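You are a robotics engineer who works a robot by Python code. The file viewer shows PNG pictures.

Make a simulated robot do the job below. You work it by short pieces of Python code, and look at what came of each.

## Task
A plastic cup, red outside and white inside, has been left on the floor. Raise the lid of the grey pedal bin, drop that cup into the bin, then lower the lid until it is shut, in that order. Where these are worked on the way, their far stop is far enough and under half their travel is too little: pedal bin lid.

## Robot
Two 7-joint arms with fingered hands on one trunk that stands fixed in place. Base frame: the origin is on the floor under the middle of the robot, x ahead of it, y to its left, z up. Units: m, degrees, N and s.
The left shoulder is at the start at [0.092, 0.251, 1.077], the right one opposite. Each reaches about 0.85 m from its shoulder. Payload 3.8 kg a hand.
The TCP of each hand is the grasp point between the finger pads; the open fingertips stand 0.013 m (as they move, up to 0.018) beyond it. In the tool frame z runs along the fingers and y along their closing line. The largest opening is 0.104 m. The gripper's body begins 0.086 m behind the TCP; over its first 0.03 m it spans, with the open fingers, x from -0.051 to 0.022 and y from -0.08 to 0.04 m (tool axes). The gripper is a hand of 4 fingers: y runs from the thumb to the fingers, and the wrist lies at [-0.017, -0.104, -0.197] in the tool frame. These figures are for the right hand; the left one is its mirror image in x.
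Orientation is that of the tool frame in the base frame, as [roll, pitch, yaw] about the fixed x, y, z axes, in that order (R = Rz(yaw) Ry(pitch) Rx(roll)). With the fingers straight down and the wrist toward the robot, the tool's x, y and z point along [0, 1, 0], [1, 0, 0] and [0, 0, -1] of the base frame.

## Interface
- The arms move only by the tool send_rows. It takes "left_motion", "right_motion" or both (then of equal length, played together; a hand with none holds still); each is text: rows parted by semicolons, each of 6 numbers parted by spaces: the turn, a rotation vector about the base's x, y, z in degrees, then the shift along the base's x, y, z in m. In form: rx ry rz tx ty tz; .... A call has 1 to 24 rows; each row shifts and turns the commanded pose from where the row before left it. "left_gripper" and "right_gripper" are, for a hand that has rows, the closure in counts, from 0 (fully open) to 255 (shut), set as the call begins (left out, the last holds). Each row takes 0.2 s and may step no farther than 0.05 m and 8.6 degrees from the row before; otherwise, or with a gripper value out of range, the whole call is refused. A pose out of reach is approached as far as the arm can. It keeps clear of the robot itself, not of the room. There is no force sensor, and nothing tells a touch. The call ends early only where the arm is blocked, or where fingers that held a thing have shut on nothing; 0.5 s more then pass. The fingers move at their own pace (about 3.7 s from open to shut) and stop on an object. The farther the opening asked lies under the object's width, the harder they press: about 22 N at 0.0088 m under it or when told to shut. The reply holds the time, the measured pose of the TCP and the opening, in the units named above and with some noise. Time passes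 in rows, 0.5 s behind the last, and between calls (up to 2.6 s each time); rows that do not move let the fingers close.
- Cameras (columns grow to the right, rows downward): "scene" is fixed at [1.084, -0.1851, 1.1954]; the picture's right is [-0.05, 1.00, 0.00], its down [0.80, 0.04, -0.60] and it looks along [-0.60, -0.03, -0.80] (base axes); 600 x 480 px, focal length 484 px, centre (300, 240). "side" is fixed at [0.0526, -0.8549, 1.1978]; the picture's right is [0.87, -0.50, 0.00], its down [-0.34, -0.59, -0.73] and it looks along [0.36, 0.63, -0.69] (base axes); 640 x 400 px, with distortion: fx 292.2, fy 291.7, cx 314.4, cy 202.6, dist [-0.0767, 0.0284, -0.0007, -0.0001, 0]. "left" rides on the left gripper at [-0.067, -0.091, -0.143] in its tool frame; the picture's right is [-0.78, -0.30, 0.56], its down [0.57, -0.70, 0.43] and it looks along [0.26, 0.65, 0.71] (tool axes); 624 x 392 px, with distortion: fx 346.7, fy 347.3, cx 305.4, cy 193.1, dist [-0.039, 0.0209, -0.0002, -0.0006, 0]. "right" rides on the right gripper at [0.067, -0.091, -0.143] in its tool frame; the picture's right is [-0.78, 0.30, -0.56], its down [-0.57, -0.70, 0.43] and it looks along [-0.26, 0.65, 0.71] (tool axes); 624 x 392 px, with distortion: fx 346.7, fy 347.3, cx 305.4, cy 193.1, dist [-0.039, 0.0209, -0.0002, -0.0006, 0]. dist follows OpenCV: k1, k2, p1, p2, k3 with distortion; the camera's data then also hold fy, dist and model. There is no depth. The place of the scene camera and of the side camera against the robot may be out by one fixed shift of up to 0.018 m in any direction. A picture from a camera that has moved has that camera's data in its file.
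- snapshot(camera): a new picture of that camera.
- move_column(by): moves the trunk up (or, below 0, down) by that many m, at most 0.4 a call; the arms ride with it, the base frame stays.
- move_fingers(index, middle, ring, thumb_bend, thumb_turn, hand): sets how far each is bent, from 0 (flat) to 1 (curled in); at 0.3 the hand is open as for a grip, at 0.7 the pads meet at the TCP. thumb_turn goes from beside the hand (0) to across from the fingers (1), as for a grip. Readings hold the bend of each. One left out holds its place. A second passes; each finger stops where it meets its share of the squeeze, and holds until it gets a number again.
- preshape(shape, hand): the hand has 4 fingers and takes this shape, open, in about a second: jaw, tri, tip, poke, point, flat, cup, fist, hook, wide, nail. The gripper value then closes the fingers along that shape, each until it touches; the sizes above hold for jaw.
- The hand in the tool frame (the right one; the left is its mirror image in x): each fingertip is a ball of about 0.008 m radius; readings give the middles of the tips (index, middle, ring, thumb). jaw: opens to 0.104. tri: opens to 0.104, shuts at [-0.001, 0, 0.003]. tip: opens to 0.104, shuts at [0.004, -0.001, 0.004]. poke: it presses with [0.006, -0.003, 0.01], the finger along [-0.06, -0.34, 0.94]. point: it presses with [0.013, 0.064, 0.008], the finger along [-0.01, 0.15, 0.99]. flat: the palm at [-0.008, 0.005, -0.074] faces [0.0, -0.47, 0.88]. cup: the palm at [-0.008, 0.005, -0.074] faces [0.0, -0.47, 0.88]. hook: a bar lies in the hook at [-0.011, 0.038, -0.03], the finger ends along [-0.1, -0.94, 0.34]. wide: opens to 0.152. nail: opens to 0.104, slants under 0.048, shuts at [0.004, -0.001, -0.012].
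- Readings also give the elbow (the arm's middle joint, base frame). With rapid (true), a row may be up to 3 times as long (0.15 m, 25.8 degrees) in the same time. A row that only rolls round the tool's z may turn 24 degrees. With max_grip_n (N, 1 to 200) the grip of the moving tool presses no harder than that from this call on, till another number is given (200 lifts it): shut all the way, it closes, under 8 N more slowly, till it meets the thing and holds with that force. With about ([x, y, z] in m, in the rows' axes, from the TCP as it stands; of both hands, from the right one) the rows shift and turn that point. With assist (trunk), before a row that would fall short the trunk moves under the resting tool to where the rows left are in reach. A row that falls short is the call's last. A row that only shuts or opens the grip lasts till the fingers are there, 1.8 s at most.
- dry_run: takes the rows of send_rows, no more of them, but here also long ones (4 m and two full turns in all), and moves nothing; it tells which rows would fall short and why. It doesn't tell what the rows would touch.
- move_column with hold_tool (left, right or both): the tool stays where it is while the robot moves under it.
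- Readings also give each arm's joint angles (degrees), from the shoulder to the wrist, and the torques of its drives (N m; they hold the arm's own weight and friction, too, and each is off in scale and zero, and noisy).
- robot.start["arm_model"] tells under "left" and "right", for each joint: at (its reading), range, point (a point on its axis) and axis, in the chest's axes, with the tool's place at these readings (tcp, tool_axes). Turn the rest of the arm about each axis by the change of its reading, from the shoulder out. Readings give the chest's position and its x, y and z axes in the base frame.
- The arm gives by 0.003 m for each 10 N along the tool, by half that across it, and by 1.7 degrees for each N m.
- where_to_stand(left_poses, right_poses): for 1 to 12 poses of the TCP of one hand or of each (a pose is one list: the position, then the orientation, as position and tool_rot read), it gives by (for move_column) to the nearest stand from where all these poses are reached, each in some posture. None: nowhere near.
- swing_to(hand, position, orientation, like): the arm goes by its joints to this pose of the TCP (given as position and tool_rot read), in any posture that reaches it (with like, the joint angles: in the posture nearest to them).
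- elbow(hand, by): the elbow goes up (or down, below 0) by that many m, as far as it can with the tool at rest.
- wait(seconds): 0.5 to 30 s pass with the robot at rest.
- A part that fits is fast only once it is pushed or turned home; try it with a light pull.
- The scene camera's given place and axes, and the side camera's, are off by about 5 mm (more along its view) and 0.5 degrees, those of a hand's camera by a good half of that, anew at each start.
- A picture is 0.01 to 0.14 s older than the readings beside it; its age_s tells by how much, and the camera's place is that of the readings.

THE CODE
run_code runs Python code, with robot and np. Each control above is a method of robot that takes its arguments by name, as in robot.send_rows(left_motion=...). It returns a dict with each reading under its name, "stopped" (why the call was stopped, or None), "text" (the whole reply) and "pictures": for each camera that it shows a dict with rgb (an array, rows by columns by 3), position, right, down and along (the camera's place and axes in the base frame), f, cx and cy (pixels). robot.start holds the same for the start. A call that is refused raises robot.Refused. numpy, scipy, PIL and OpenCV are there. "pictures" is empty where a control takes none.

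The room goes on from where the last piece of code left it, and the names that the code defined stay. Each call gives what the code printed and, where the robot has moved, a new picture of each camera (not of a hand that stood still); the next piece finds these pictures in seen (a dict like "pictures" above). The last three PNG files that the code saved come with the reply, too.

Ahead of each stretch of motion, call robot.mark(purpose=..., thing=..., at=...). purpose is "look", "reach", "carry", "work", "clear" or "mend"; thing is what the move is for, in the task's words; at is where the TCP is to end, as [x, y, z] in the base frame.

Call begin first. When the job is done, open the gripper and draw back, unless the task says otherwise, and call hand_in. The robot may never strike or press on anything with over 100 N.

Request:
begin()

```text
The code runs in /workdir/runs/start0.
time: 0.0
left_position: [0.5876, -0.0033, 0.8894]
left_tool_rot: [-179.8, -0.1, 90.1]
left_gripper_width: 0.1039
left_shape: jaw
left_bend: [0.3, 0.3, 0.3, 0.3, 0.98]
left_fingertips: [[-0.0123, 0.0585, 0.0021], [0.0111, 0.061, 0.0041], [0.035, 0.0604, 0.0004], [-0.0004, -0.0597, 0.0006]]
left_joint angles: [63.0, -3.9, -40.9, 97.3, 7.3, -110.9, 43.2]
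left_joint torques: [15.13, -2.97, 2.27, 3.2, -0.39, 0.43, 0.08]
left_elbow: [0.3579, 0.2099, 0.8956]
right_position: [0.2637, -0.406, 0.7115]
right_tool_rot: [-179.9, 0.0, 89.9]
right_gripper_width: 0.1038
right_shape: jaw
right_bend: [0.3, 0.3, 0.3, 0.3, 0.98]
right_fingertips: [[0.0123, 0.0589, 0.0035], [-0.0111, 0.06, 0.0045], [-0.0347, 0.0587, -0.0002], [0.0001, -0.0605, 0.0009]]
right_joint angles: [-61.7, 39.1, 38.1, 143.9, 36.8, -43.4, 19.3]
right_joint torques: [-3.19, 2.76, 3.9, 3.37, -0.13, 0.52, 0.05]
right_elbow: [-0.1292, -0.4704, 0.9833]
trunk travel left (down, up): [-0.231, 0.525]
chest position: [0.0754, -0.0018, 1.0799]
chest axes: [[0.981, 0.0003, -0.1938], [0.0, 1.0, 0.0013], [0.1938, -0.0013, 0.981]]
at 0 s; pictures: scene, right, left, side
```

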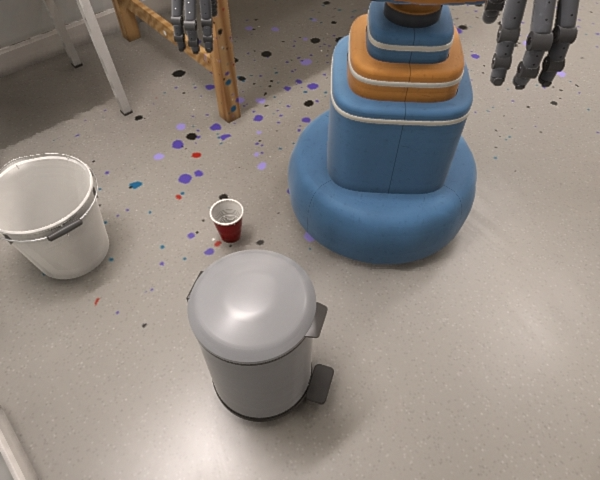

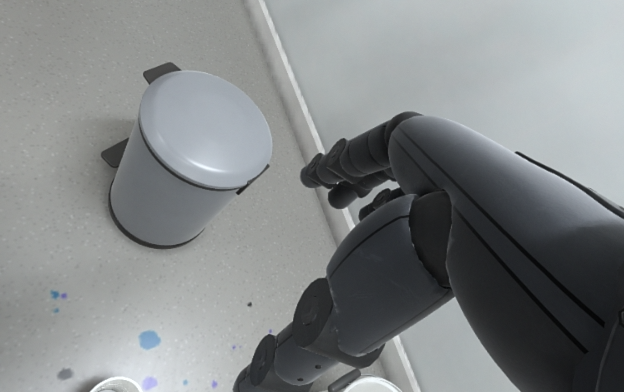

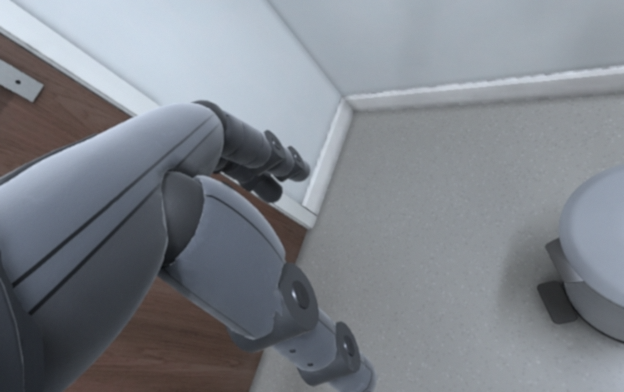

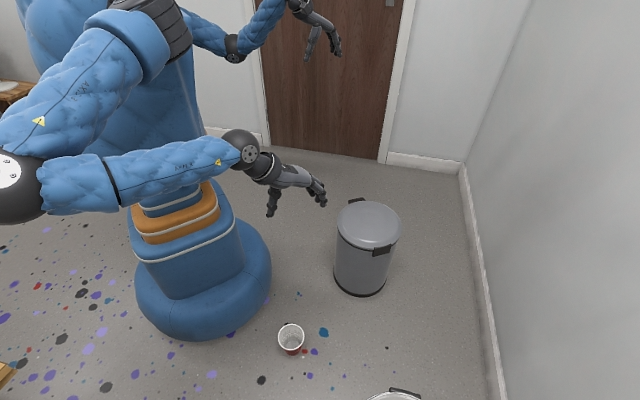

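```python
import json, cv2
from PIL import Image
S=robot.start
for k,v in S.items():
    if k not in('pictures','text'): print(k, v)
for c,p in S['pictures'].items():
    print(c,{k:(v if k!='rgb' else v.shape) for k,v in p.items()})
def crop(p,box,s,name):
    im=Image.fromarray(p['rgb']).crop(box)
    im=im.resize((im.width*s,im.height*s),Image.BICUBIC); im.save(name)
P=S['pictures']
crop(P['scene'],(160,180,360,440),4,'a.png')
crop(P['side'],(260,180,420,370),5,'b.png')
crop(P['right'],(80,40,300,270),4,'c.png')
```

```text
stopped None
time 0.0
left_position [0.5876, -0.0033, 0.8894]
left_tool_rot [-179.8, -0.1, 90.1]
left_gripper_width 0.1039
left_shape jaw
left_bend [0.3, 0.3, 0.3, 0.3, 0.98]
left_fingertips [[-0.0123, 0.0585, 0.0021], [0.0111, 0.061, 0.0041], [0.035, 0.0604, 0.0004], [-0.0004, -0.0597, 0.0006]]
left_joint angles [63.0, -3.9, -40.9, 97.3, 7.3, -110.9, 43.2]
left_joint torques [15.13, -2.97, 2.27, 3.2, -0.39, 0.43, 0.08]
left_elbow [0.3579, 0.2099, 0.8956]
right_position [0.2637, -0.406, 0.7115]
right_tool_rot [-179.9, 0.0, 89.9]
right_gripper_width 0.1038
right_shape jaw
right_bend [0.3, 0.3, 0.3, 0.3, 0.98]
right_fingertips [[0.0123, 0.0589, 0.0035], [-0.0111, 0.06, 0.0045], [-0.0347, 0.0587, -0.0002], [0.0001, -0.0605, 0.0009]]
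right_joint angles [-61.7, 39.1, 38.1, 143.9, 36.8, -43.4, 19.3]
right_joint torques [-3.19, 2.76, 3.9, 3.37, -0.13, 0.52, 0.05]
right_elbow [-0.1292, -0.4704, 0.9833]
trunk travel left (down, up) [-0.231, 0.525]
chest position [0.0754, -0.0018, 1.0799]
chest axes [[0.981, 0.0003, -0.1938], [0.0, 1.0, 0.0013], [0.1938, -0.0013, 0.981]]
arm_model {'left': {'at': [62.97, -3.88, -40.91, 97.3, 7.31, -110.93, 43.19], 'range': [[-66.0, 170.0], [-23.0, 147.0], [-147.0, 147.0], [2.0, 144.0], [-164.0, 164.0], [-115.0, 115.0], [-172.0, 172.0]], 'point': [[0.0169, 0.1831, 0.0002], [0.0169, 0.2521, 0.0001], [0.103, 0.2455, -0.0435], [0.3127, 0.2107, -0.1247], [0.3577, 0.1454, -0.0642], [0.3955, 0.0162, 0.0869], [0.4365, 0.0161, 0.0503]], 'axis': [[-0.0003, -1.0, 0.0013], [0.452, 0.0011, 0.892], [-0.89, 0.0685, 0.4508], [-0.3418, -0.7547, -0.56], [-0.1864, 0.6385, -0.7467], [-0.4562, -0.7294, -0.5098], [-0.7461, 0.0013, 0.6658]], 'slides': [False, False, False, False, False, False, False], 'tcp': [0.5362, -0.0009, -0.0854], 'tool_axes': [[0.0007, 1.0, -0.0012], [0.9808, -0.0005, 0.1952], [0.1952, -0.0013, -0.9808]]}, 'right': {'at': [-61.72, 39.12, 38.07, 143.91, 36.8, -43.41, 19.33], 'range': [[-66.0, 170.0], [-23.0, 147.0], [-147.0, 147.0], [2.0, 144.0], [-164.0, 164.0], [-115.0, 115.0], [-172.0, 172.0]], 'point': [[0.0168, -0.1802, 0.0007], [0.0167, -0.2492, 0.0008], [-0.0492, -0.3103, -0.0349], [-0.182, -0.4669, -0.1331], [-0.084, -0.4677, -0.1516], [0.113, -0.4216, -0.1517], [0.154, -0.4216, -0.1883]], 'axis': [[-0.0003, -1.0, 0.0013], [-0.4763, 0.0013, 0.8793], [-0.6823, -0.6313, -0.3687], [0.1429, -0.6098, 0.7796], [0.9737, 0.2279, -0.0003], [0.2208, -0.943, 0.2491], [0.7461, -0.0012, -0.6658]], 'slides': [False, False, False, False, False, False, False], 'tcp': [0.2538, -0.4051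, -0.3241], 'tool_axes': [[-0.0004, 1.0, -0.0022], [0.9808, 0.0008, 0.1952], [0.1952, -0.0021, -0.9808]]}}
scene {'position': array([ 1.084 , -0.1851,  1.1954]), 'right': array([-0.0505,  0.9987,  0.    ]), 'down': array([ 0.7965,  0.0403, -0.6033]), 'along': array([-0.6025, -0.0305, -0.7975]), 'f': 483.5, 'cx': 300.0, 'cy': 240.0, 'age_s': 0.078, 'rgb': (480, 600, 3)}
right {'position': array([ 0.1721, -0.3406,  0.853 ]), 'right': array([ 0.2964, -0.7767,  0.5557]), 'down': array([-0.7029, -0.5713, -0.4236]), 'along': array([ 0.6465, -0.265 , -0.7154]), 'f': 346.7, 'cx': 305.4, 'cy': 193.1, 'fy': 347.3, 'dist': array([-0.039 ,  0.0209, -0.0002, -0.0006,  0.    ]), 'model': 'radial', 'age_s': 0.03, 'rgb': (392, 624, 3)}
left {'position': array([ 0.4967, -0.07  ,  1.0335]), 'right': array([-0.2983, -0.7757, -0.5561]), 'down': array([-0.7019,  0.5732, -0.4229]), 'along': array([ 0.6468,  0.2642, -0.7154]), 'f': 346.7, 'cx': 305.4, 'cy': 193.1, 'fy': 347.3, 'dist': array([-0.039 ,  0.0209, -0.0002, -0.0006,  0.    ]), 'model': 'radial', 'age_s': 0.014, 'rgb': (392, 624, 3)}
side {'position': array([ 0.0526, -0.8549,  1.1978]), 'right': array([ 0.8657, -0.5005,  0.    ]), 'down': array([-0.344 , -0.595 , -0.7264]), 'along': array([ 0.3636,  0.6289, -0.6872]), 'f': 292.2, 'cx': 314.4, 'cy': 202.6, 'fy': 291.7, 'dist': array([-0.0767,  0.0284, -0.0007, -0.0001,  0.    ]), 'model': 'radial', 'age_s': 0.099, 'rgb': (400, 640, 3)}
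at 0 s; pictures: a.png, b.png, c.png
```

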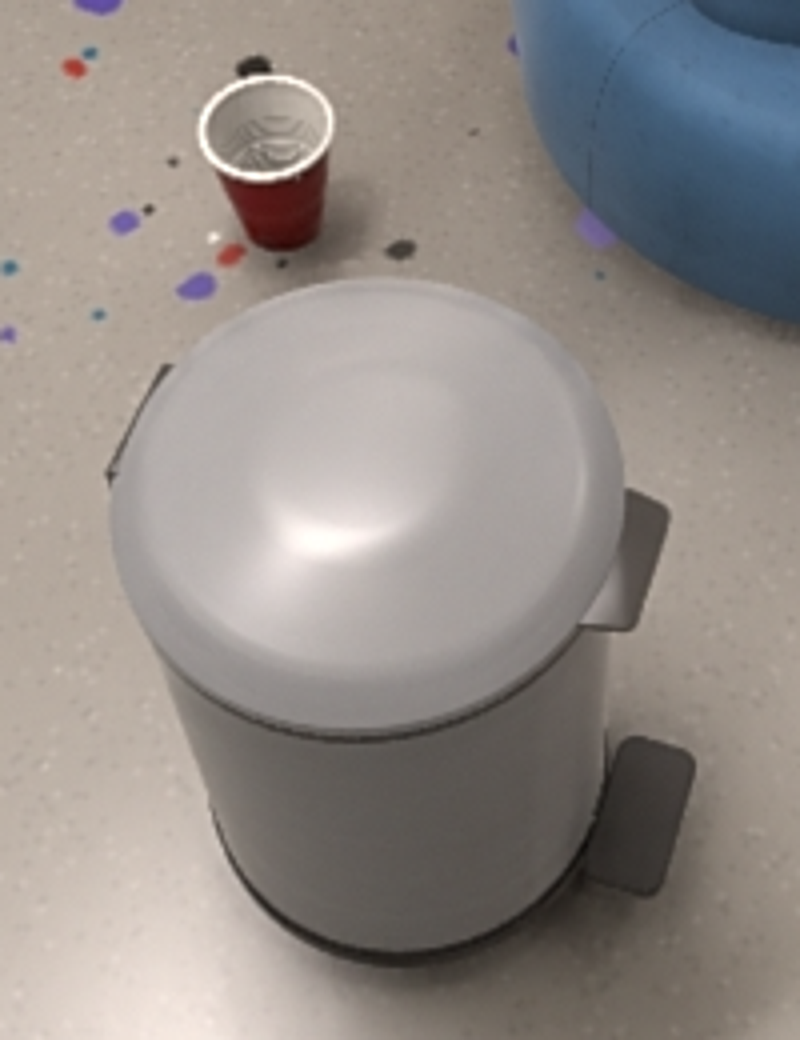

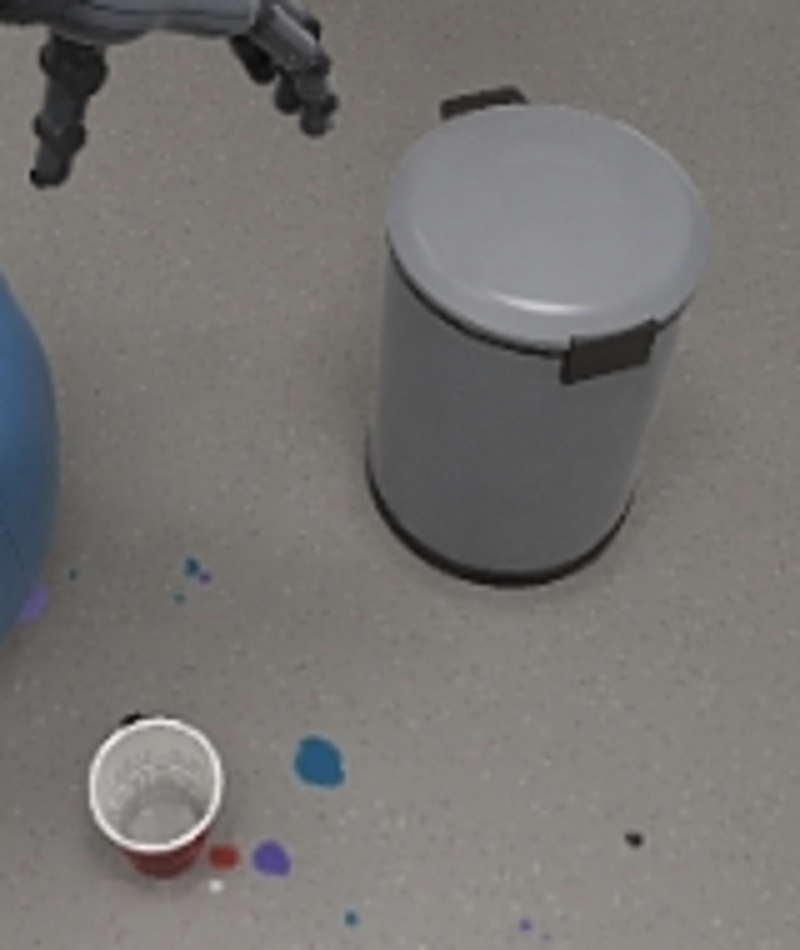

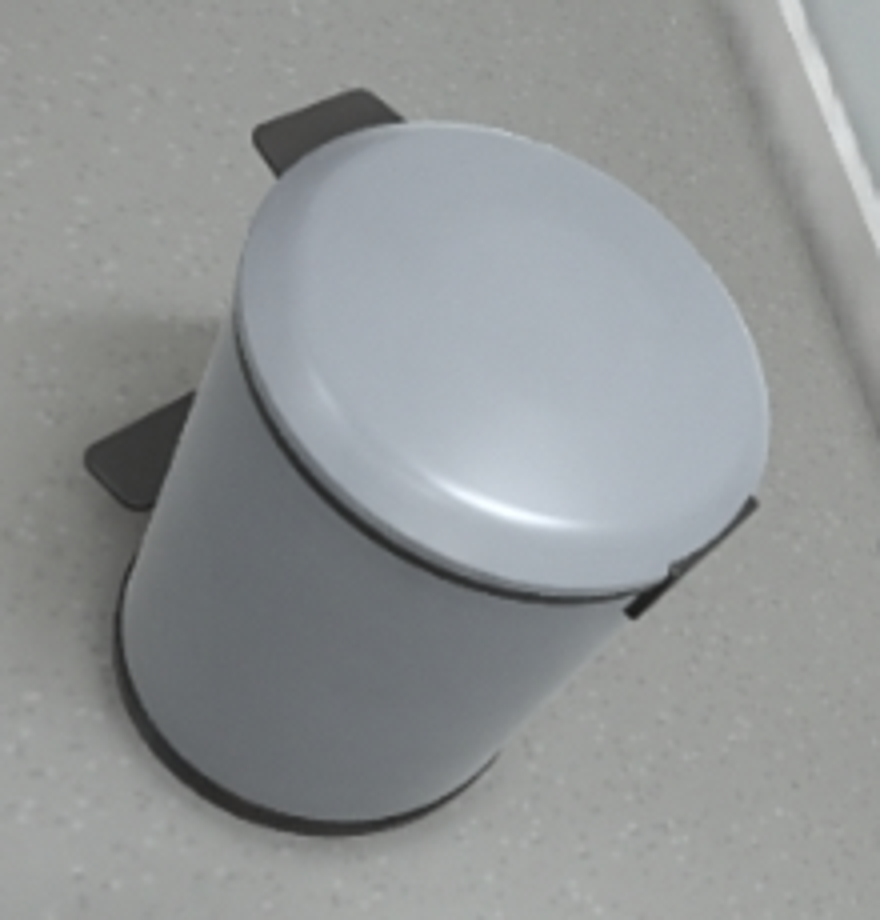

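```python
from scipy.spatial.transform import Rotation as Rot
from scipy.optimize import least_squares
np.set_printoptions(precision=4,suppress=True,linewidth=150)
def K(p): return np.array([[p['f'],0,p['cx']],[0,p.get('fy',p['f']),p['cy']],[0,0,1.]])
def Rc(p): return np.array([p['right'],p['down'],p['along']])
def D(p): return np.array(p.get('dist',np.zeros(5)),float)
def proj(p,X):
    X=np.atleast_2d(X).astype(float); Xc=(X-p['position'])@Rc(p).T
    uv,_=cv2.projectPoints(Xc,np.zeros(3),np.zeros(3),K(p),D(p)); return uv.reshape(-1,2)
def ray(p,uv):
    n=cv2.undistortPoints(np.array([[uv]],float),K(p),D(p)).ravel()
    d=Rc(p).T@np.array([n[0],n[1],1]); return d/np.linalg.norm(d)
def onz(p,uv,z):
    d=ray(p,uv); return p['position']+d*(z-p['position'][2])/d[2]
def tri(obs):
    A=np.zeros((3,3));b=np.zeros(3)
    for p,uv in obs:
        d=ray(p,uv);M=np.eye(3)-np.outer(d,d);A+=M;b+=M@p['position']
    X=np.linalg.solve(A,b)
    return X,[np.round(proj(p,X)[0]-uv,1) for p,uv in obs]
a=lambda x,y:np.array([160+x/4-.5,180+y/4-.5])
b=lambda x,y:np.array([260+x/5-.5,180+y/5-.5])
c=lambda x,y:np.array([80+x/4-.5,40+y/4-.5])
sc,sd,rc,lc=P['scene'],P['side'],P['right'],P['left']
print('cup rim',tri([(sc,a(267,128)),(sd,b(156,785))]))
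print('floor red',tri([(sc,a(231,254)),(sd,b(224,857))]))
print('floor purple',tri([(sc,a(197,286)),(sd,b(271,858)),(rc,(149,383))]))
print('floor blue',onz(sd,b(320,762),0),onz(rc,(149,339),0))
print('floor purple',onz(sc,a(197,286),0),onz(sd,b(271,858),0),onz(rc,(149,383),0))
print('tab near',tri([(sc,a(671,505)),(sd,b(440,102)),(rc,c(247,130))]))
print('tab far',tri([(sc,a(636,633)),(sd,b(517,86)),(rc,c(365,84))]))
print('pedal near',tri([(sc,a(700,752)),(rc,c(78,455))]))
print('hinge top near',tri([(sc,a(165,366)),(sd,b(570,340)),(rc,c(672,568))]))
print('hinge top far',tri([(sc,a(108,473)),(sd,b(657,320)),(rc,c(755,497))]))
crop(lc,(500,140,624,360),5,'a.png')
crop(sc,(290,290,350,415),8,'b.png')
crop(rc,(60,340,200,392),6,'c.png')
```

```text
cup rim (array([ 0.1886, -0.4453,  0.1307]), [array([-0.6,  0.3]), array([-0.4, -0.3])])
floor red (array([ 0.2228, -0.4805,  0.0226]), [array([-0.4,  0.2]), array([-0.3, -0.2])])
floor purple (array([ 0.2546, -0.4991,  0.0232]), [array([0.3, 0.4]), array([-0.1, -0.4]), array([0.8, 0.9])])
floor blue [ 0.3315 -0.4472  0.    ] [ 0.3298 -0.4546  0.    ]
floor purple [ 0.2369 -0.5064  0.    ] [ 0.2584 -0.4936  0.    ] [ 0.2578 -0.5012  0.    ]
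tab near (array([ 0.6157, -0.1564,  0.368 ]), [array([-0.4, -0.3]), array([0. , 1.1]), array([-0.8, -3.2])])
tab far (array([ 0.6839, -0.1717,  0.3668]), [array([-0.5, -0.3]), array([-0. ,  1.2]), array([-0.7, -3.2])])
pedal near (array([ 0.6113, -0.1248,  0.0531]), [array([-0.4,  0.1]), array([-0.5, -0.2])])
hinge top near (array([ 0.5509, -0.411 ,  0.3741]), [array([ 1.6, -0.6]), array([0.1, 1.1]), array([ 1.2, -1.7])])
hinge top far (array([ 0.6151, -0.428 ,  0.374 ]), [array([ 1.5, -0.3]), array([-0.2,  1.2]), array([ 1.5, -1.8])])
at 0 s; pictures: a.png, b.png, c.png
```

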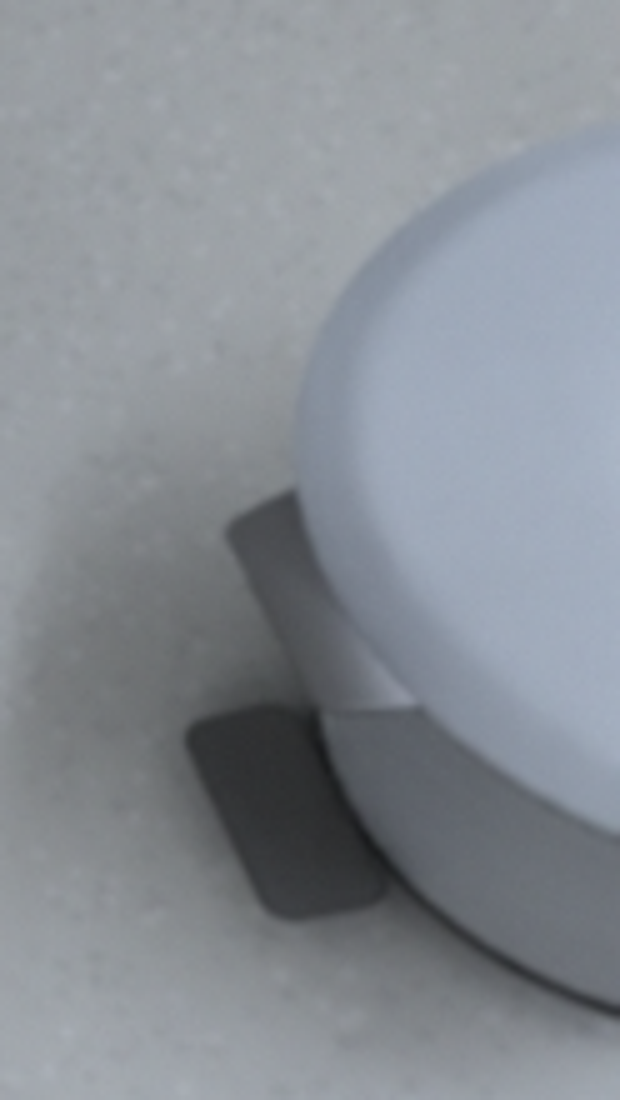

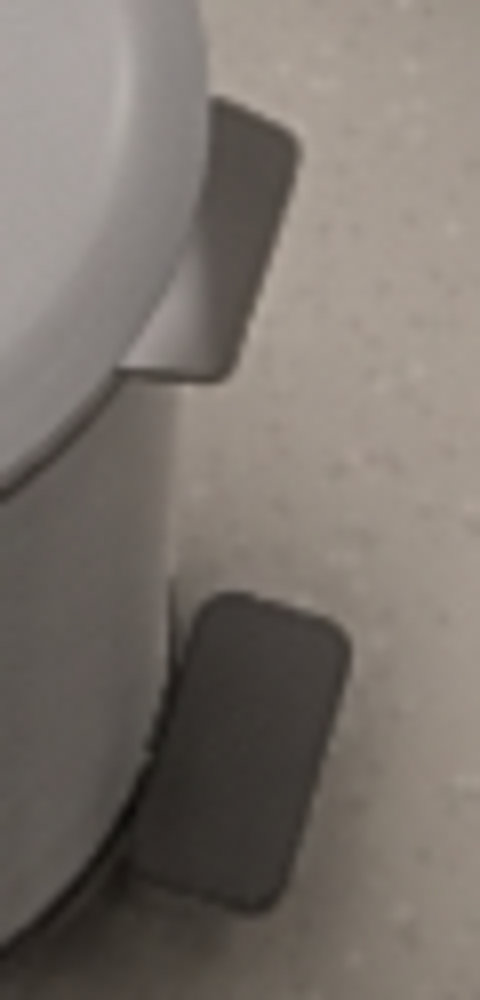

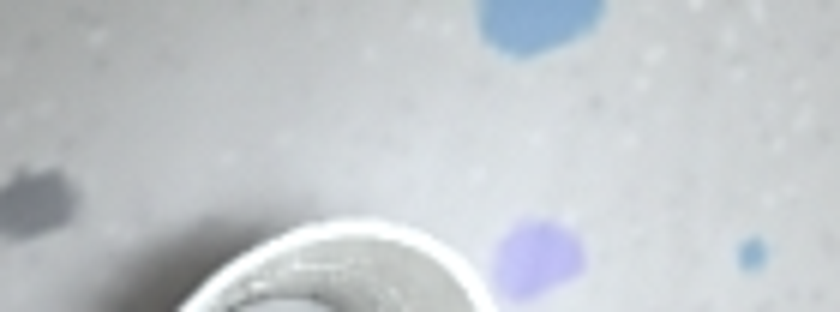

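```python
def avg(cam,n=4):
    ps=[robot.snapshot(camera=cam) for _ in range(n)]
    p=dict(ps[0]['pictures'][cam]); p['rgb']=np.mean([q['pictures'][cam]['rgb'] for q in ps],0).astype(np.uint8); return p
r=robot.snapshot(camera='scene'); print(r['text'][:300])
def toolR(rpy): return Rot.from_euler('xyz',rpy,degrees=True).as_matrix()
def tips(S,h):
    return np.array(S[h+'_position'])+np.array(S[h+'_fingertips'])@toolR(S[h+'_tool_rot']).T
def show(p,box,s,name,pts=None,lines=None):
    im=np.array(Image.fromarray(p['rgb']).crop(box).resize(((box[2]-box[0])*s,(box[3]-box[1])*s),Image.BICUBIC))
    f=lambda X:((proj(p,X)-np.array(box[:2])+.5)*s)
    if pts is not None:
        for u in f(pts): cv2.circle(im,(int(u[0]),int(u[1])),3,(0,255,0),-1)
    for L in (lines or []):
        cv2.polylines(im,[f(L).astype(np.int32)],False,(255,255,0),1)
    Image.fromarray(im).save(name)
T=np.vstack([tips(S,'left'),tips(S,'right')])
show(sc,(150,0,600,110),3,'a.png',T)
show(sd,(240,0,360,240),5,'b.png',T)
# floor rectification
def rect(p,z=0):
    xs=np.arange(-0.5,0.6,0.002); ys=np.arange(-0.9,-0.2,0.002)
    X,Y=np.meshgrid(xs,ys); uv=proj(p,np.c_[X.ravel(),Y.ravel(),np.full(X.size,z)]).astype(np.float32)
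    return cv2.remap(p['rgb'],uv[:,0].reshape(X.shape),uv[:,1].reshape(X.shape),cv2.INTER_CUBIC)
Image.fromarray(np.vstack([rect(sc),rect(sd),rect(rc)])).save('c.png')
```

```text
taken
at 0 s; pictures: a.png, b.png, c.png
```

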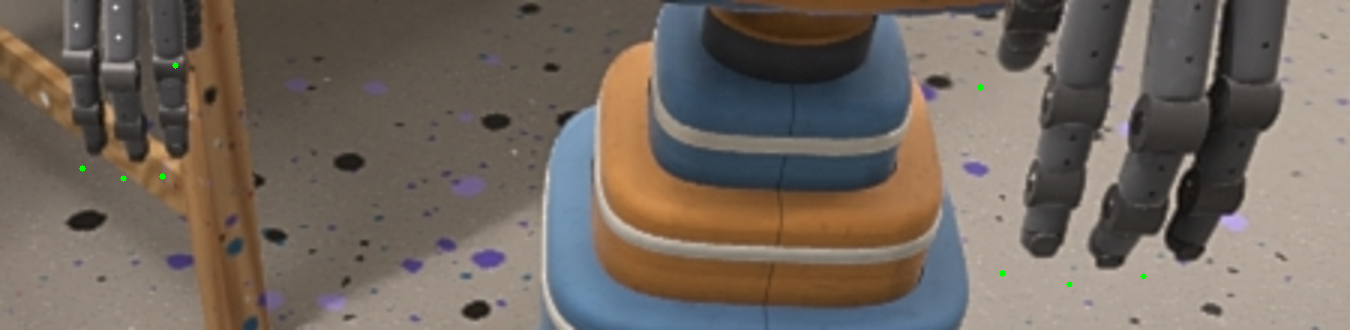

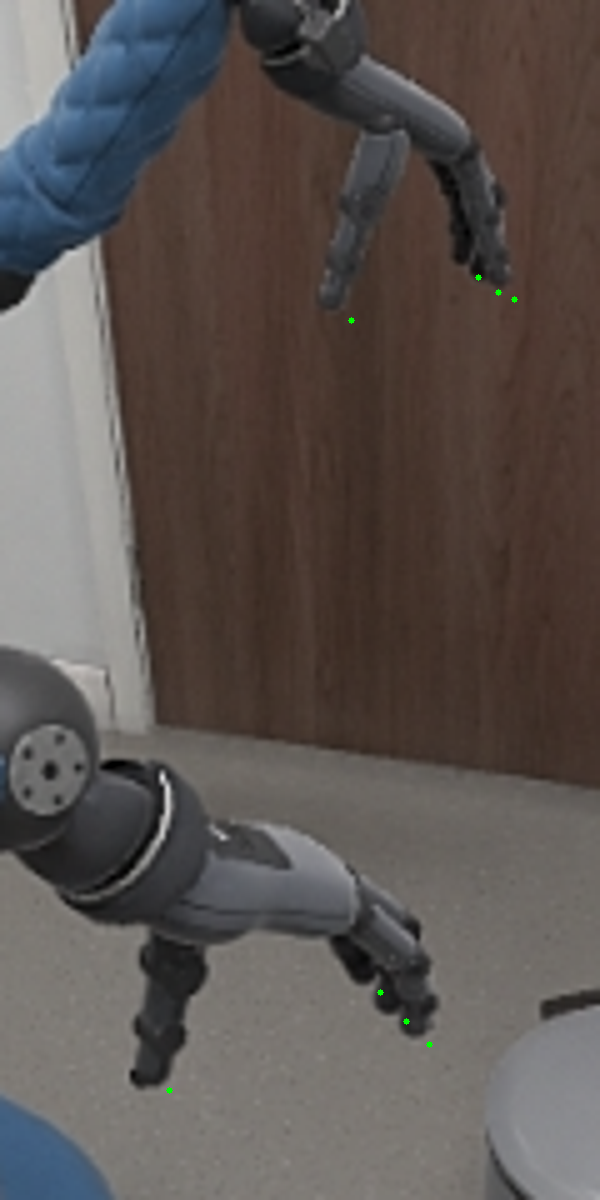

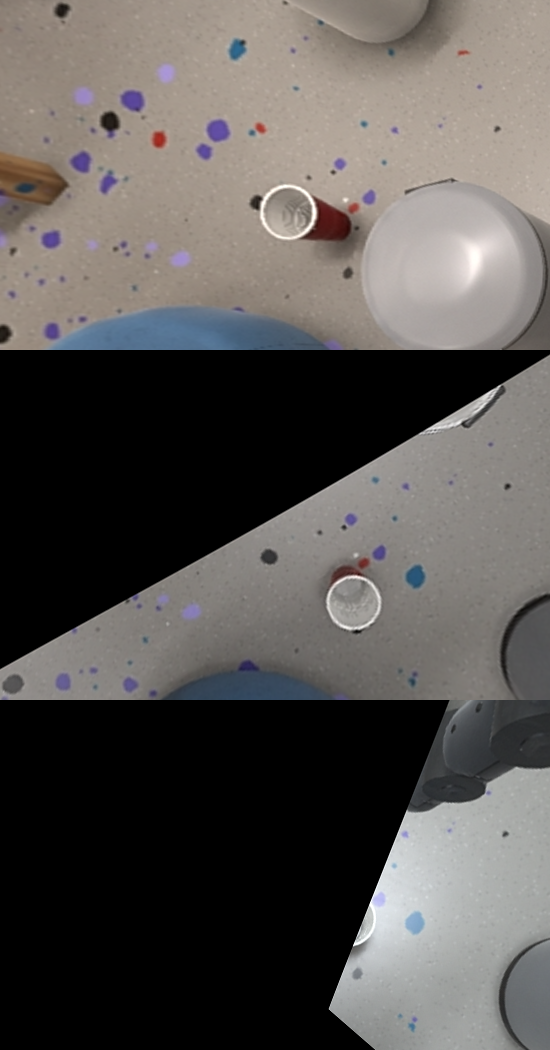

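```python
cams={'scene':avg('scene'),'side':avg('side'),'right':avg('right'),'left':avg('left')}
RC={k:rect(cams[k]) for k in ('scene','side','right')}
def cen(k,u,v,r=6):
    im=RC[k].astype(float); w=im[v-r-3:v+r+4,u-r-3:u+r+4]
    bg=np.median(np.vstack([w[0],w[-1],w[:,0],w[:,-1]]),0)
    d=np.linalg.norm(w-bg,axis=2); Y,X=np.mgrid[-r-3:r+4,-r-3:r+4]
    d[X**2+Y**2>(r+1)**2]=0; d=np.clip(d-0.4*d.max(),0,None)
    uu=u+(d*X).sum()/d.sum(); vv=v+(d*Y).sum()/d.sum()
    return proj(cams[k],[-0.5+uu*.002,-0.9+vv*.002,0])[0]
spots=[({'scene':(369,197),'side':(379,203),'right':(379,200)},7),({'scene':(353,208),'side':(364,213)},4),({'scene':(340,164),'side':(351,169)},6),
({'scene':(395,130),'side':(406,136),'right':(405,134)},4),({'scene':(497,129),'side':(507,136),'right':(505,134)},4),({'scene':(364,124),'side':(375,130)},4),
({'scene':(181,259),'side':(191,261)},10),({'scene':(52,331),'side':(63,332)},9),({'scene':(348,273),'right':(357,273)},6),({'side':(415,227),'right':(415,222)},12),({'scene':(479,87),'side':(491,94)},3)]
fl=[{k:cen(k,*uv,r) for k,uv in s.items()} for s,r in spots]
A=lambda x,y:np.array([150+x/3-.5,y/3-.5]); B=lambda x,y:np.array([240+x/5-.5,y/5-.5])
known=[('scene',T[0],A(1043,234)),('scene',T[1],A(1110,245)),('scene',T[2],A(1186,237)),('scene',T[3],A(1017,51)),
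('scene',T[4],A(176,144)),('scene',T[5],A(137,147)),('scene',T[6],A(94,140)),
('side',T[3],B(332,297)),('side',T[0],B(497,272)),('side',T[7],B(151,1070)),('side',T[6],B(415,1021)),('side',T[5],B(391,999))]
l=lambda x,y:np.array([500+x/5-.5,140+y/5-.5]); s8=lambda x,y:np.array([290+x/8-.5,290+y/8-.5])
free=[{'scene':s8(307,140),'side':b(438,102),'right':c(246,130),'left':l(318,716)},
{'scene':s8(230,383),'side':b(517,85),'right':c(366,83),'left':l(220,528)},
{'scene':s8(360,628),'right':c(77,455),'left':l(275,925)},
{'scene':s8(275,920),'left':l(178,725)},
{'scene':a(165,366),'side':b(570,340),'right':c(672,568)},
{'scene':a(108,473),'side':b(657,320),'right':c(755,497)}]
names=['scene','side','right','left']
def adj(p,d):
    q=dict(p); R=Rot.from_rotvec(d[3:]).as_matrix(); q['position']=p['position']+d[:3]
    for k in('right','down','along'): q[k]=R@p[k]
    return q
def unpack(x):
    sh=x[:3]; C={}
    for i,k in enumerate(names):
        d=x[3+6*i:9+6*i].copy()
        if i<2:d[:3]+=sh
        C[k]=(adj(cams[k],d),d)
    return C
def res(x):
    C=unpack(x); r=[x[:3]/0.01]
    for i in range(4):
        f=1 if i<2 else .6
        r+= [x[3+6*i:6+6*i]/(0.004*f),x[6+6*i:9+6*i]/np.radians(.4*f)]
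    o=27
    for s in fl:
        X=[x[o],x[o+1],0];o+=2
        for k,uv in s.items(): r.append((proj(C[k][0],X)[0]-uv)/.4)
    for s in free:
        X=x[o:o+3];o+=3
        for k,uv in s.items(): r.append((proj(C[k][0],X)[0]-uv)/.7)
    for k,X,uv in known: r.append((proj(C[k][0],X)[0]-uv)/1.)
    return np.concatenate(r)
x0=np.concatenate([np.zeros(27)]+[onz(cams[list(s)[0]],list(s.values())[0],0)[:2] for s in fl]+[tri([(cams[k],uv) for k,uv in s.items()])[0] for s in free])
sol=least_squares(res,x0,x_scale=0.01); print(sol.cost,len(sol.fun)); C=unpack(sol.x)
for k in names: print(k,C[k][1][:3],np.degrees(C[k][1][3:]))
F=sol.x[27+2*len(fl):].reshape(-1,3); print(F); print(np.round(sol.fun,1))
CC={k:C[k][0] for k in names}; DD={k:C[k][1] for k in names}
print('cup rim',tri([(CC['scene'],a(267,128)),(CC['side'],b(156,785))]))
```

```text
11.336199565787393 139
scene [ 0.0014 -0.0083 -0.0144] [ 0.2758 -0.1808  0.2849]
side [ 0.0032 -0.0053 -0.01  ] [-0.1206  0.2037 -0.407 ]
right [-0.0005 -0.0017  0.0013] [-0.269  -0.029  -0.1905]
left [-0.0002  0.0006  0.0004] [ 0.1691 -0.0098 -0.003 ]
[[ 0.6247 -0.1611  0.3542]
 [ 0.6899 -0.1782  0.3564]
 [ 0.6184 -0.1296  0.0416]
 [ 0.7096 -0.1529  0.0416]
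 [ 0.5589 -0.4189  0.3595]
 [ 0.623  -0.4359  0.3603]]
[ 0.2 -0.6 -1.1 -0.2 -0.5 -0.8  0.7 -0.5  0.7  0.3  0.2  0.3 -0.3  0.5 -1.  -0.2 -0.7  0.5 -1.1 -0.1 -0.8 -0.1  0.2  0.2  0.7 -0.  -0.  -0.7  0.1
  0.4  0.5 -0.8 -0.3 -0.3  0.2 -0.4 -0.2  0.   0.1 -0.   0.1  0.1  0.1 -0.1  0.1  0.1 -0.   0.4 -0.  -0.1 -0.2  0.6  0.1  0.   0.1 -0.   0.  -0.1
 -0.  -0.  -0.1  0.1  0.1  0.   0.1  0.4 -0.2  0.2  0.   0.3 -0.7  0.1  0.4 -0.   0.1 -0.1  0.1  0.   0.4  0.4 -0.1  0.3 -0.4  0.3  0.7 -0.4 -0.1
 -0.7  0.  -0.8  0.1 -0.1 -0.9 -0.3 -0.2  0.2  0.1 -0.4  0.3 -0.  -0.  -0.   0.   0.9 -0.2  0.8  0.5  0.4  0.1  0.4 -0.   0.2  0.2  0.3  0.1 -0.5
  0.   0.2  0.3  0.   0.3 -0.3 -0.7 -0.   0.6 -0.4 -0.1  0.2 -1.1  0.2 -0.1  0.1  0.7 -0.  -0.6 -0.4 -0.2 -0.2 -0.4]
cup rim (array([ 0.1926, -0.4521,  0.1111]), [array([-0.1,  0.1]), array([-0.1, -0.1])])
at 0 s; pictures: none, as the robot has not moved
```

```python
def circ(c,r,z,n=60):
    t=np.linspace(0,2*np.pi,n); return np.c_[c[0]+r*np.cos(t),c[1]+r*np.sin(t),np.full(n,z)]
for k,uv in [('scene',a(199,130)),('scene',a(336,122)),('side',b(89,785)),('side',b(224,785))]:
    X=onz(CC[k],uv,0.111); print(X,np.linalg.norm(X[:2]-[0.1926,-0.4521]))
hm=(F[4]+F[5])/2; tm=(F[0]+F[1])/2
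u=tm-hm; u[2]=0; L=np.linalg.norm(u); u/=L; print(hm,tm,u,L,np.degrees(np.arctan2(u[1],u[0])))
bc=hm+u*0.119
cup=np.array([0.1926,-0.4521])
lines=[circ(bc,0.116,0.355),circ(bc,0.116,0.0),circ(cup,0.0465,0.111),circ(cup,0.029,0.)]
show(CC['scene'],(160,180,360,440),4,'a.png',F,lines)
show(CC['side'],(260,180,420,370),5,'b.png',F,lines)
show(CC['right'],(80,40,300,270),4,'c.png',F,lines)
print(bc)
```

```text
[ 0.1971 -0.5006  0.111 ] 0.048662922657987606
[ 0.1837 -0.4028  0.111 ] 0.050145809263233636
[ 0.1505 -0.4278  0.111 ] 0.04860287680745103
[ 0.2357 -0.4774  0.111 ] 0.049917741270501165
[ 0.5909 -0.4274  0.3599] [ 0.6573 -0.1696  0.3553] [0.2495 0.9684 0.    ] 0.2661689362784685 75.55486115188553
[ 0.6206 -0.3121  0.3599]
at 0 s; pictures: a.png, b.png, c.png
```

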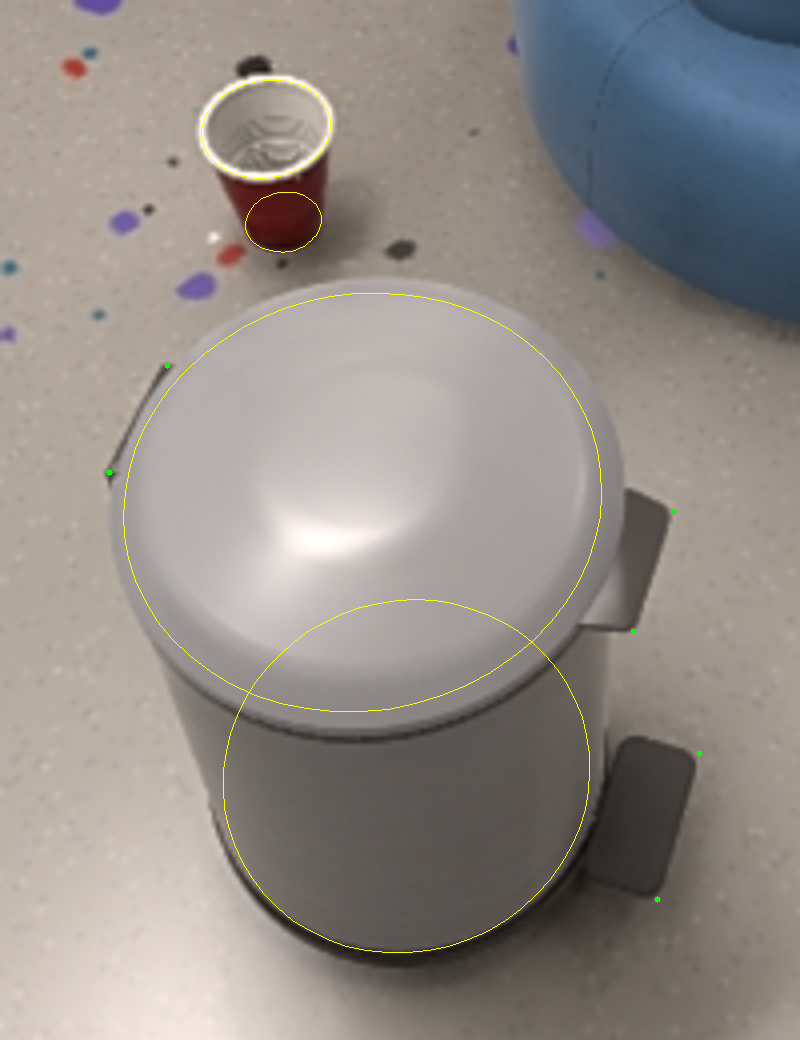

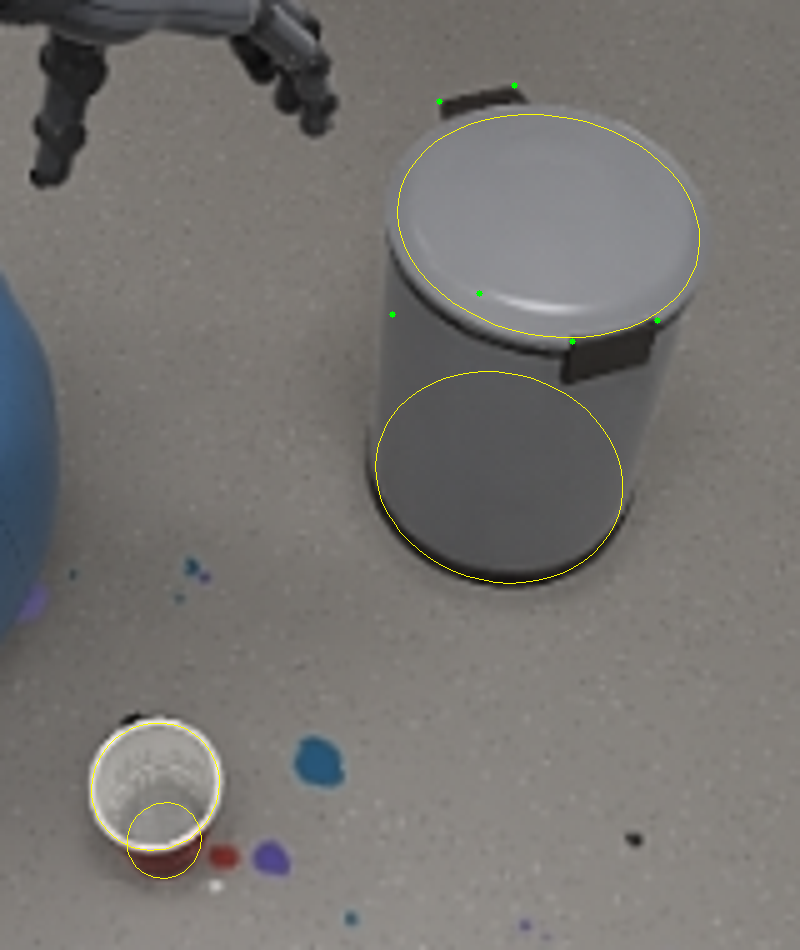

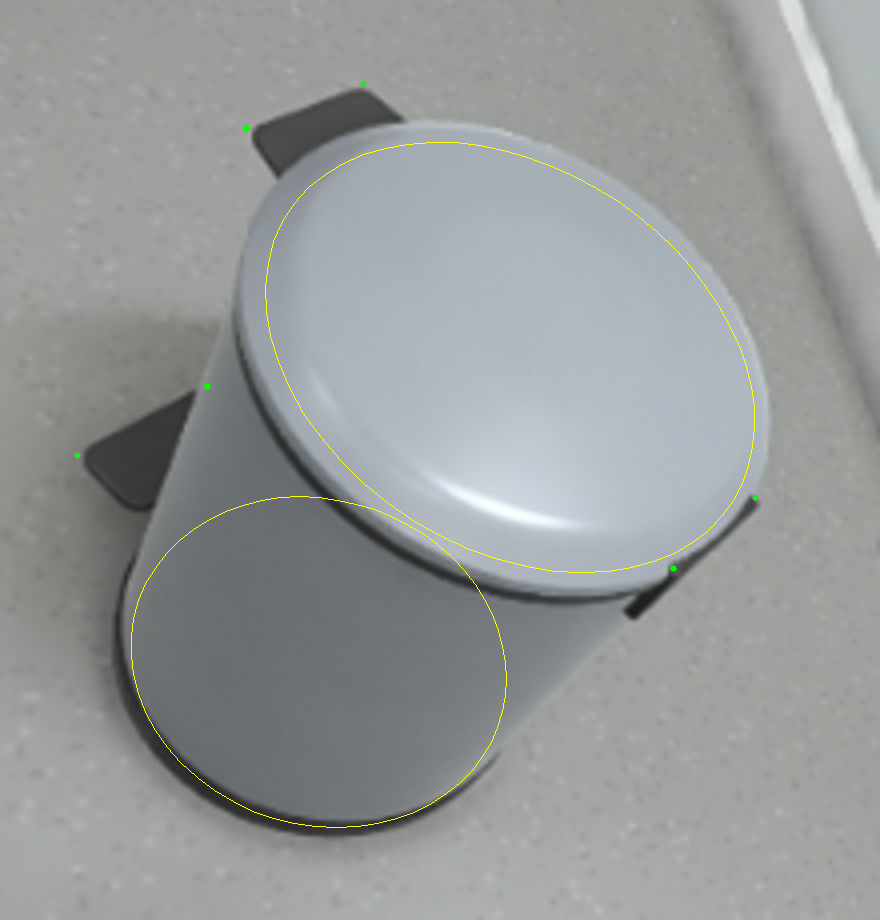

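```python
# lid lower edge (light/dark boundary on near sides)
edge=[('scene',a(200,680)),('scene',a(270,722)),('scene',a(360,736)),('scene',a(450,717)),('scene',a(530,675)),('scene',a(578,626)),
('side',b(400,270)),('side',b(440,312)),('side',b(490,337)),('side',b(545,349)),
('right',c(240,345)),('right',c(270,425)),('right',c(330,500)),('right',c(420,562)),('right',c(520,591)),('right',c(600,594)),('left',l(420,706)),('left',l(520,785)),('left',l(610,833))]
def rr(x): return [np.linalg.norm(onz(CC[k],uv,x[2])[:2]-x[:2])-x[3] for k,uv in edge]
s=least_squares(rr,[.62,-.31,.35,.124]); print(s.x,np.round(s.fun,4))
bc=s.x[:3].copy(); print((tm-bc)@u,(hm-bc)@u)
w=np.array([u[1],-u[0],0]); print('lat',(tm-bc)@w,(hm-bc)@w)
Z=np.array([0,0,1.])
def rpy(R): return list(Rot.from_matrix(R).as_euler('xyz',degrees=True))
def pose(p,R): return [float(v) for v in list(p)+rpy(R)]
def frame(y,z):
    z=np.array(z,float);z/=np.linalg.norm(z);y=np.array(y,float);y=y-z*(y@z);y/=np.linalg.norm(y);return np.c_[np.cross(y,z),y,z]
H=bc-u*0.122; H[2]=0.353
def lidR(th): return Rot.from_rotvec(w*np.radians(th)).as_matrix()
def tabp(th,r=0.258,n=0): return H+lidR(th)@(u*r+Z*n)
print(tabp(0),tabp(90))
def wts(**k):
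    try:
        r=robot.where_to_stand(**k); return r['text']
    except Exception as e: return 'ERR '+str(e)
for yaw in (0,-30,-60,-90,30):
    d=np.array([np.cos(np.radians(yaw)),np.sin(np.radians(yaw)),0])
    print('cup',yaw,wts(right_poses=[pose([*cup,0.085],frame(d,-Z))]))
print('drop',wts(right_poses=[pose([*bc[:2],0.38],frame([1,0,0],-Z))]))
for nm,R0 in [('front thumb under',frame(Z,-u)),('front thumb top',frame(-Z,-u)),('side thumb under',frame(Z,w)),('side thumb top',frame(-Z,w))]:
    for h in('left','right'):
        print(nm,h,wts(**{h+'_poses':[pose(tabp(t),lidR(t2)@R0) for t,t2 in((0,25),(45,50),(90,75),(105,85))]}))
```

```text
[ 0.6197 -0.3091  0.3434  0.1221] [-0.0008  0.0011  0.0012 -0.0004  0.0001  0.0001  0.0001 -0.0006 -0.0019 -0.002   0.0002  0.0011  0.0018  0.002   0.0003  0.0009 -0.0005 -0.001
 -0.0015]
0.14447734020432473 -0.12169159607414382
lat 0.0016366733688320055 0.0016366733688320094
[ 0.6536 -0.1774  0.353 ] [ 0.5893 -0.4273  0.611 ]
cup 0 by: None
cup -30 by: None
cup -60 by: None
cup -90 by: None
cup 30 by: None
drop by: -0.2
front thumb under left by: None
front thumb under right by: None
front thumb top left by: None
front thumb top right by: None
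side thumb under left by: None
side thumb under right by: None
side thumb top left by: None
side thumb top right by: -0.2
at 0 s; pictures: scene, side
```

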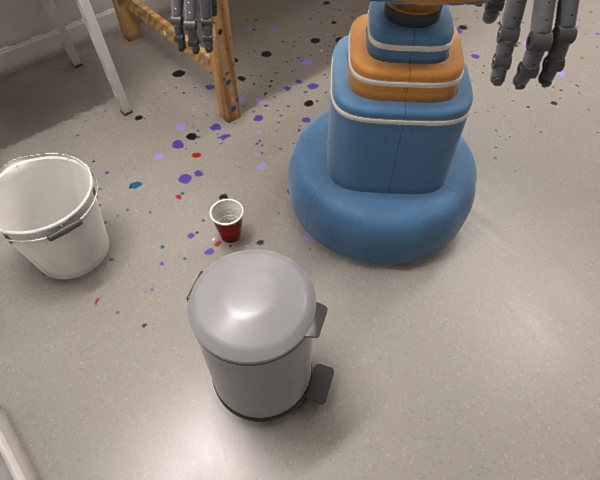

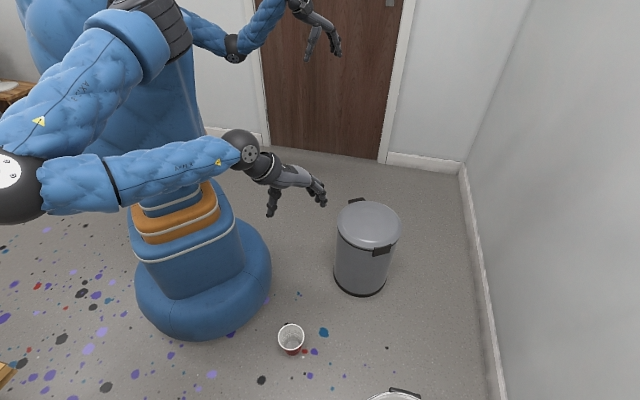

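```python
import time
AM=S['arm_model']
def fk(h,q,full=False):
    m=AM[h]; R=np.eye(3); t=np.zeros(3); pts=[];axs=[]
    for i in range(7):
        p=np.array(m['point'][i]); ax=np.array(m['axis'][i]); ax/=np.linalg.norm(ax)
        pts.append(R@p+t); axs.append(R@ax)
        Ri=cv2.Rodrigues(ax*np.radians(q[i]-m['at'][i]))[0]
        t=R@(p-Ri@p)+t; R=R@Ri
    out=(R@np.array(m['tcp'])+t, R@np.array(m['tool_axes']).T)
    return out+(np.array(pts),np.array(axs)) if full else out
for h in('left','right'):
    p,R,pts,axs=fk(h,AM[h]['at'],True)
    print(h,np.linalg.norm(pts[3]-pts[1]),np.linalg.norm(pts[5]-pts[3]),R.T@(pts[5]-p),R.T@axs[6])
    q=list(AM[h]['at']);q[3]=2;p,R,pts,axs=fk(h,q,True);print(np.linalg.norm(pts[5]-pts[1]))
t0=time.time()
for z in (0.085,0.1,0.12,0.15,0.2):
  for yaw,tilt in ((0,0),(0,-30),(-90,0),(-90,-20),(180,0),(90,-30)):
    d=np.array([np.cos(np.radians(yaw)),np.sin(np.radians(yaw)),0])
    zz=-Z*np.cos(np.radians(tilt))+d*np.sin(np.radians(tilt))
    print('cup',z,yaw,tilt,wts(right_poses=[pose([*cup,z],frame(d,zz))]))
print(time.time()-t0)
r=robot.dry_run(right_motion="0 0 0 -0.07 -0.046 -0.62");print(r['text'])
```

```text
left 0.3237076458781905 0.2990997325308066 [ 0.0168 -0.1044 -0.1965] [-0.     -0.6018 -0.7987]
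0.6209184473859962
right 0.3237347525367025 0.29903687063638157 [-0.0168 -0.1045 -0.1965] [-0.      0.6018  0.7987]
0.6208808277035998
cup 0.085 0 0 by: None
cup 0.085 0 -30 by: None
cup 0.085 -90 0 by: None
cup 0.085 -90 -20 by: None
cup 0.085 180 0 by: None
cup 0.085 90 -30 by: None
cup 0.1 0 0 by: None
cup 0.1 0 -30 by: None
cup 0.1 -90 0 by: -0.2
cup 0.1 -90 -20 by: -0.2
cup 0.1 180 0 by: None
cup 0.1 90 -30 by: -0.2
cup 0.12 0 0 by: None
cup 0.12 0 -30 by: -0.2
cup 0.12 -90 0 by: -0.2
cup 0.12 -90 -20 by: -0.2
cup 0.12 180 0 by: None
cup 0.12 90 -30 by: -0.2
cup 0.15 0 0 by: -0.2
cup 0.15 0 -30 by: -0.2
cup 0.15 -90 0 by: -0.2
cup 0.15 -90 -20 by: -0.2
cup 0.15 180 0 by: -0.2
cup 0.15 90 -30 by: -0.2
cup 0.2 0 0 by: -0.2
cup 0.2 0 -30 by: -0.2
cup 0.2 -90 0 by: -0.2
cup 0.2 -90 -20 by: -0.2
cup 0.2 180 0 by: -0.2
cup 0.2 90 -30 by: -0.2
2.6271615028381348
right hand would fall short: row 1 (row 1: the arm is stretched; short by 0.203 m and 0.0 degrees; no clear posture reaches the last pose from here; with assist the robot looks for a place from which the rows are in reach)
right fingertips at the last pose, as now bent (base frame): [[0.251, -0.44, 0.089], [0.252, -0.463, 0.088], [0.251, -0.487, 0.092], [0.132, -0.452, 0.091]]
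at 0 s; pictures: scene, side
```

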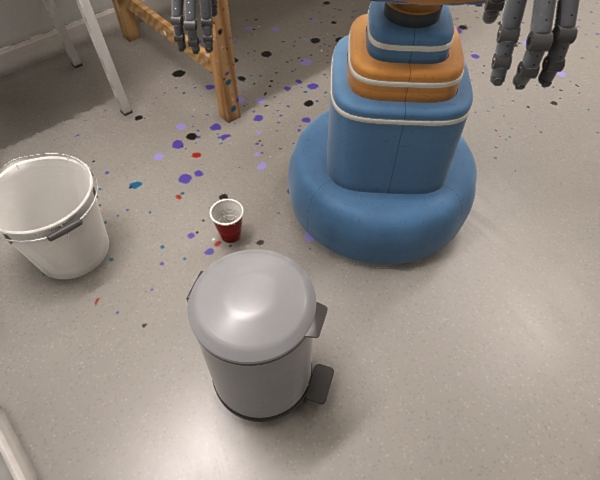

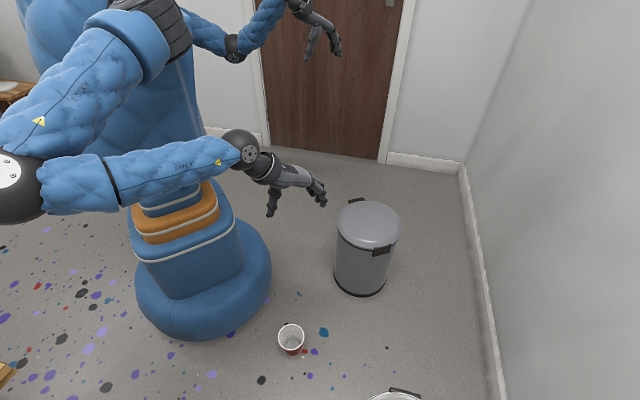

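```python
W={'left':np.array([0.0168,-0.1044,-0.1965]),'right':np.array([-0.0168,-0.1045,-0.1965])}
for h,sg in(('right',-1),('left',1)):
  pts=[]
  for x,y in((0.2,.45),(0.5,.45),(0.65,.25),(0.5,.1),(0.,.5),(0.3,.65)):
    R=frame([1,0,0],-Z); lo,hi=0.0,0.5
    for i in range(8):
        m=(lo+hi)/2
        if 'None' in wts(**{h+'_poses':[pose([x,sg*y,m],R)]}): lo=m
        else: hi=m
    pts.append(np.array([x,sg*y,hi])+R@W[h])
  pts=np.array(pts); s=least_squares(lambda x:np.linalg.norm(pts-x[:3],axis=1)-x[3],[.1,sg*.25,.87,.6]); print(h,s.x,s.fun)
```

```text
right [ 0.1813 -0.2514  0.875   0.5927] [ 0.0002 -0.0003  0.0002 -0.0001 -0.0001  0.0001]
left [0.1814 0.2514 0.875  0.5927] [ 0.0002 -0.0003  0.0002 -0.0001 -0.0001  0.0001]
at 0 s; pictures: scene, side
```

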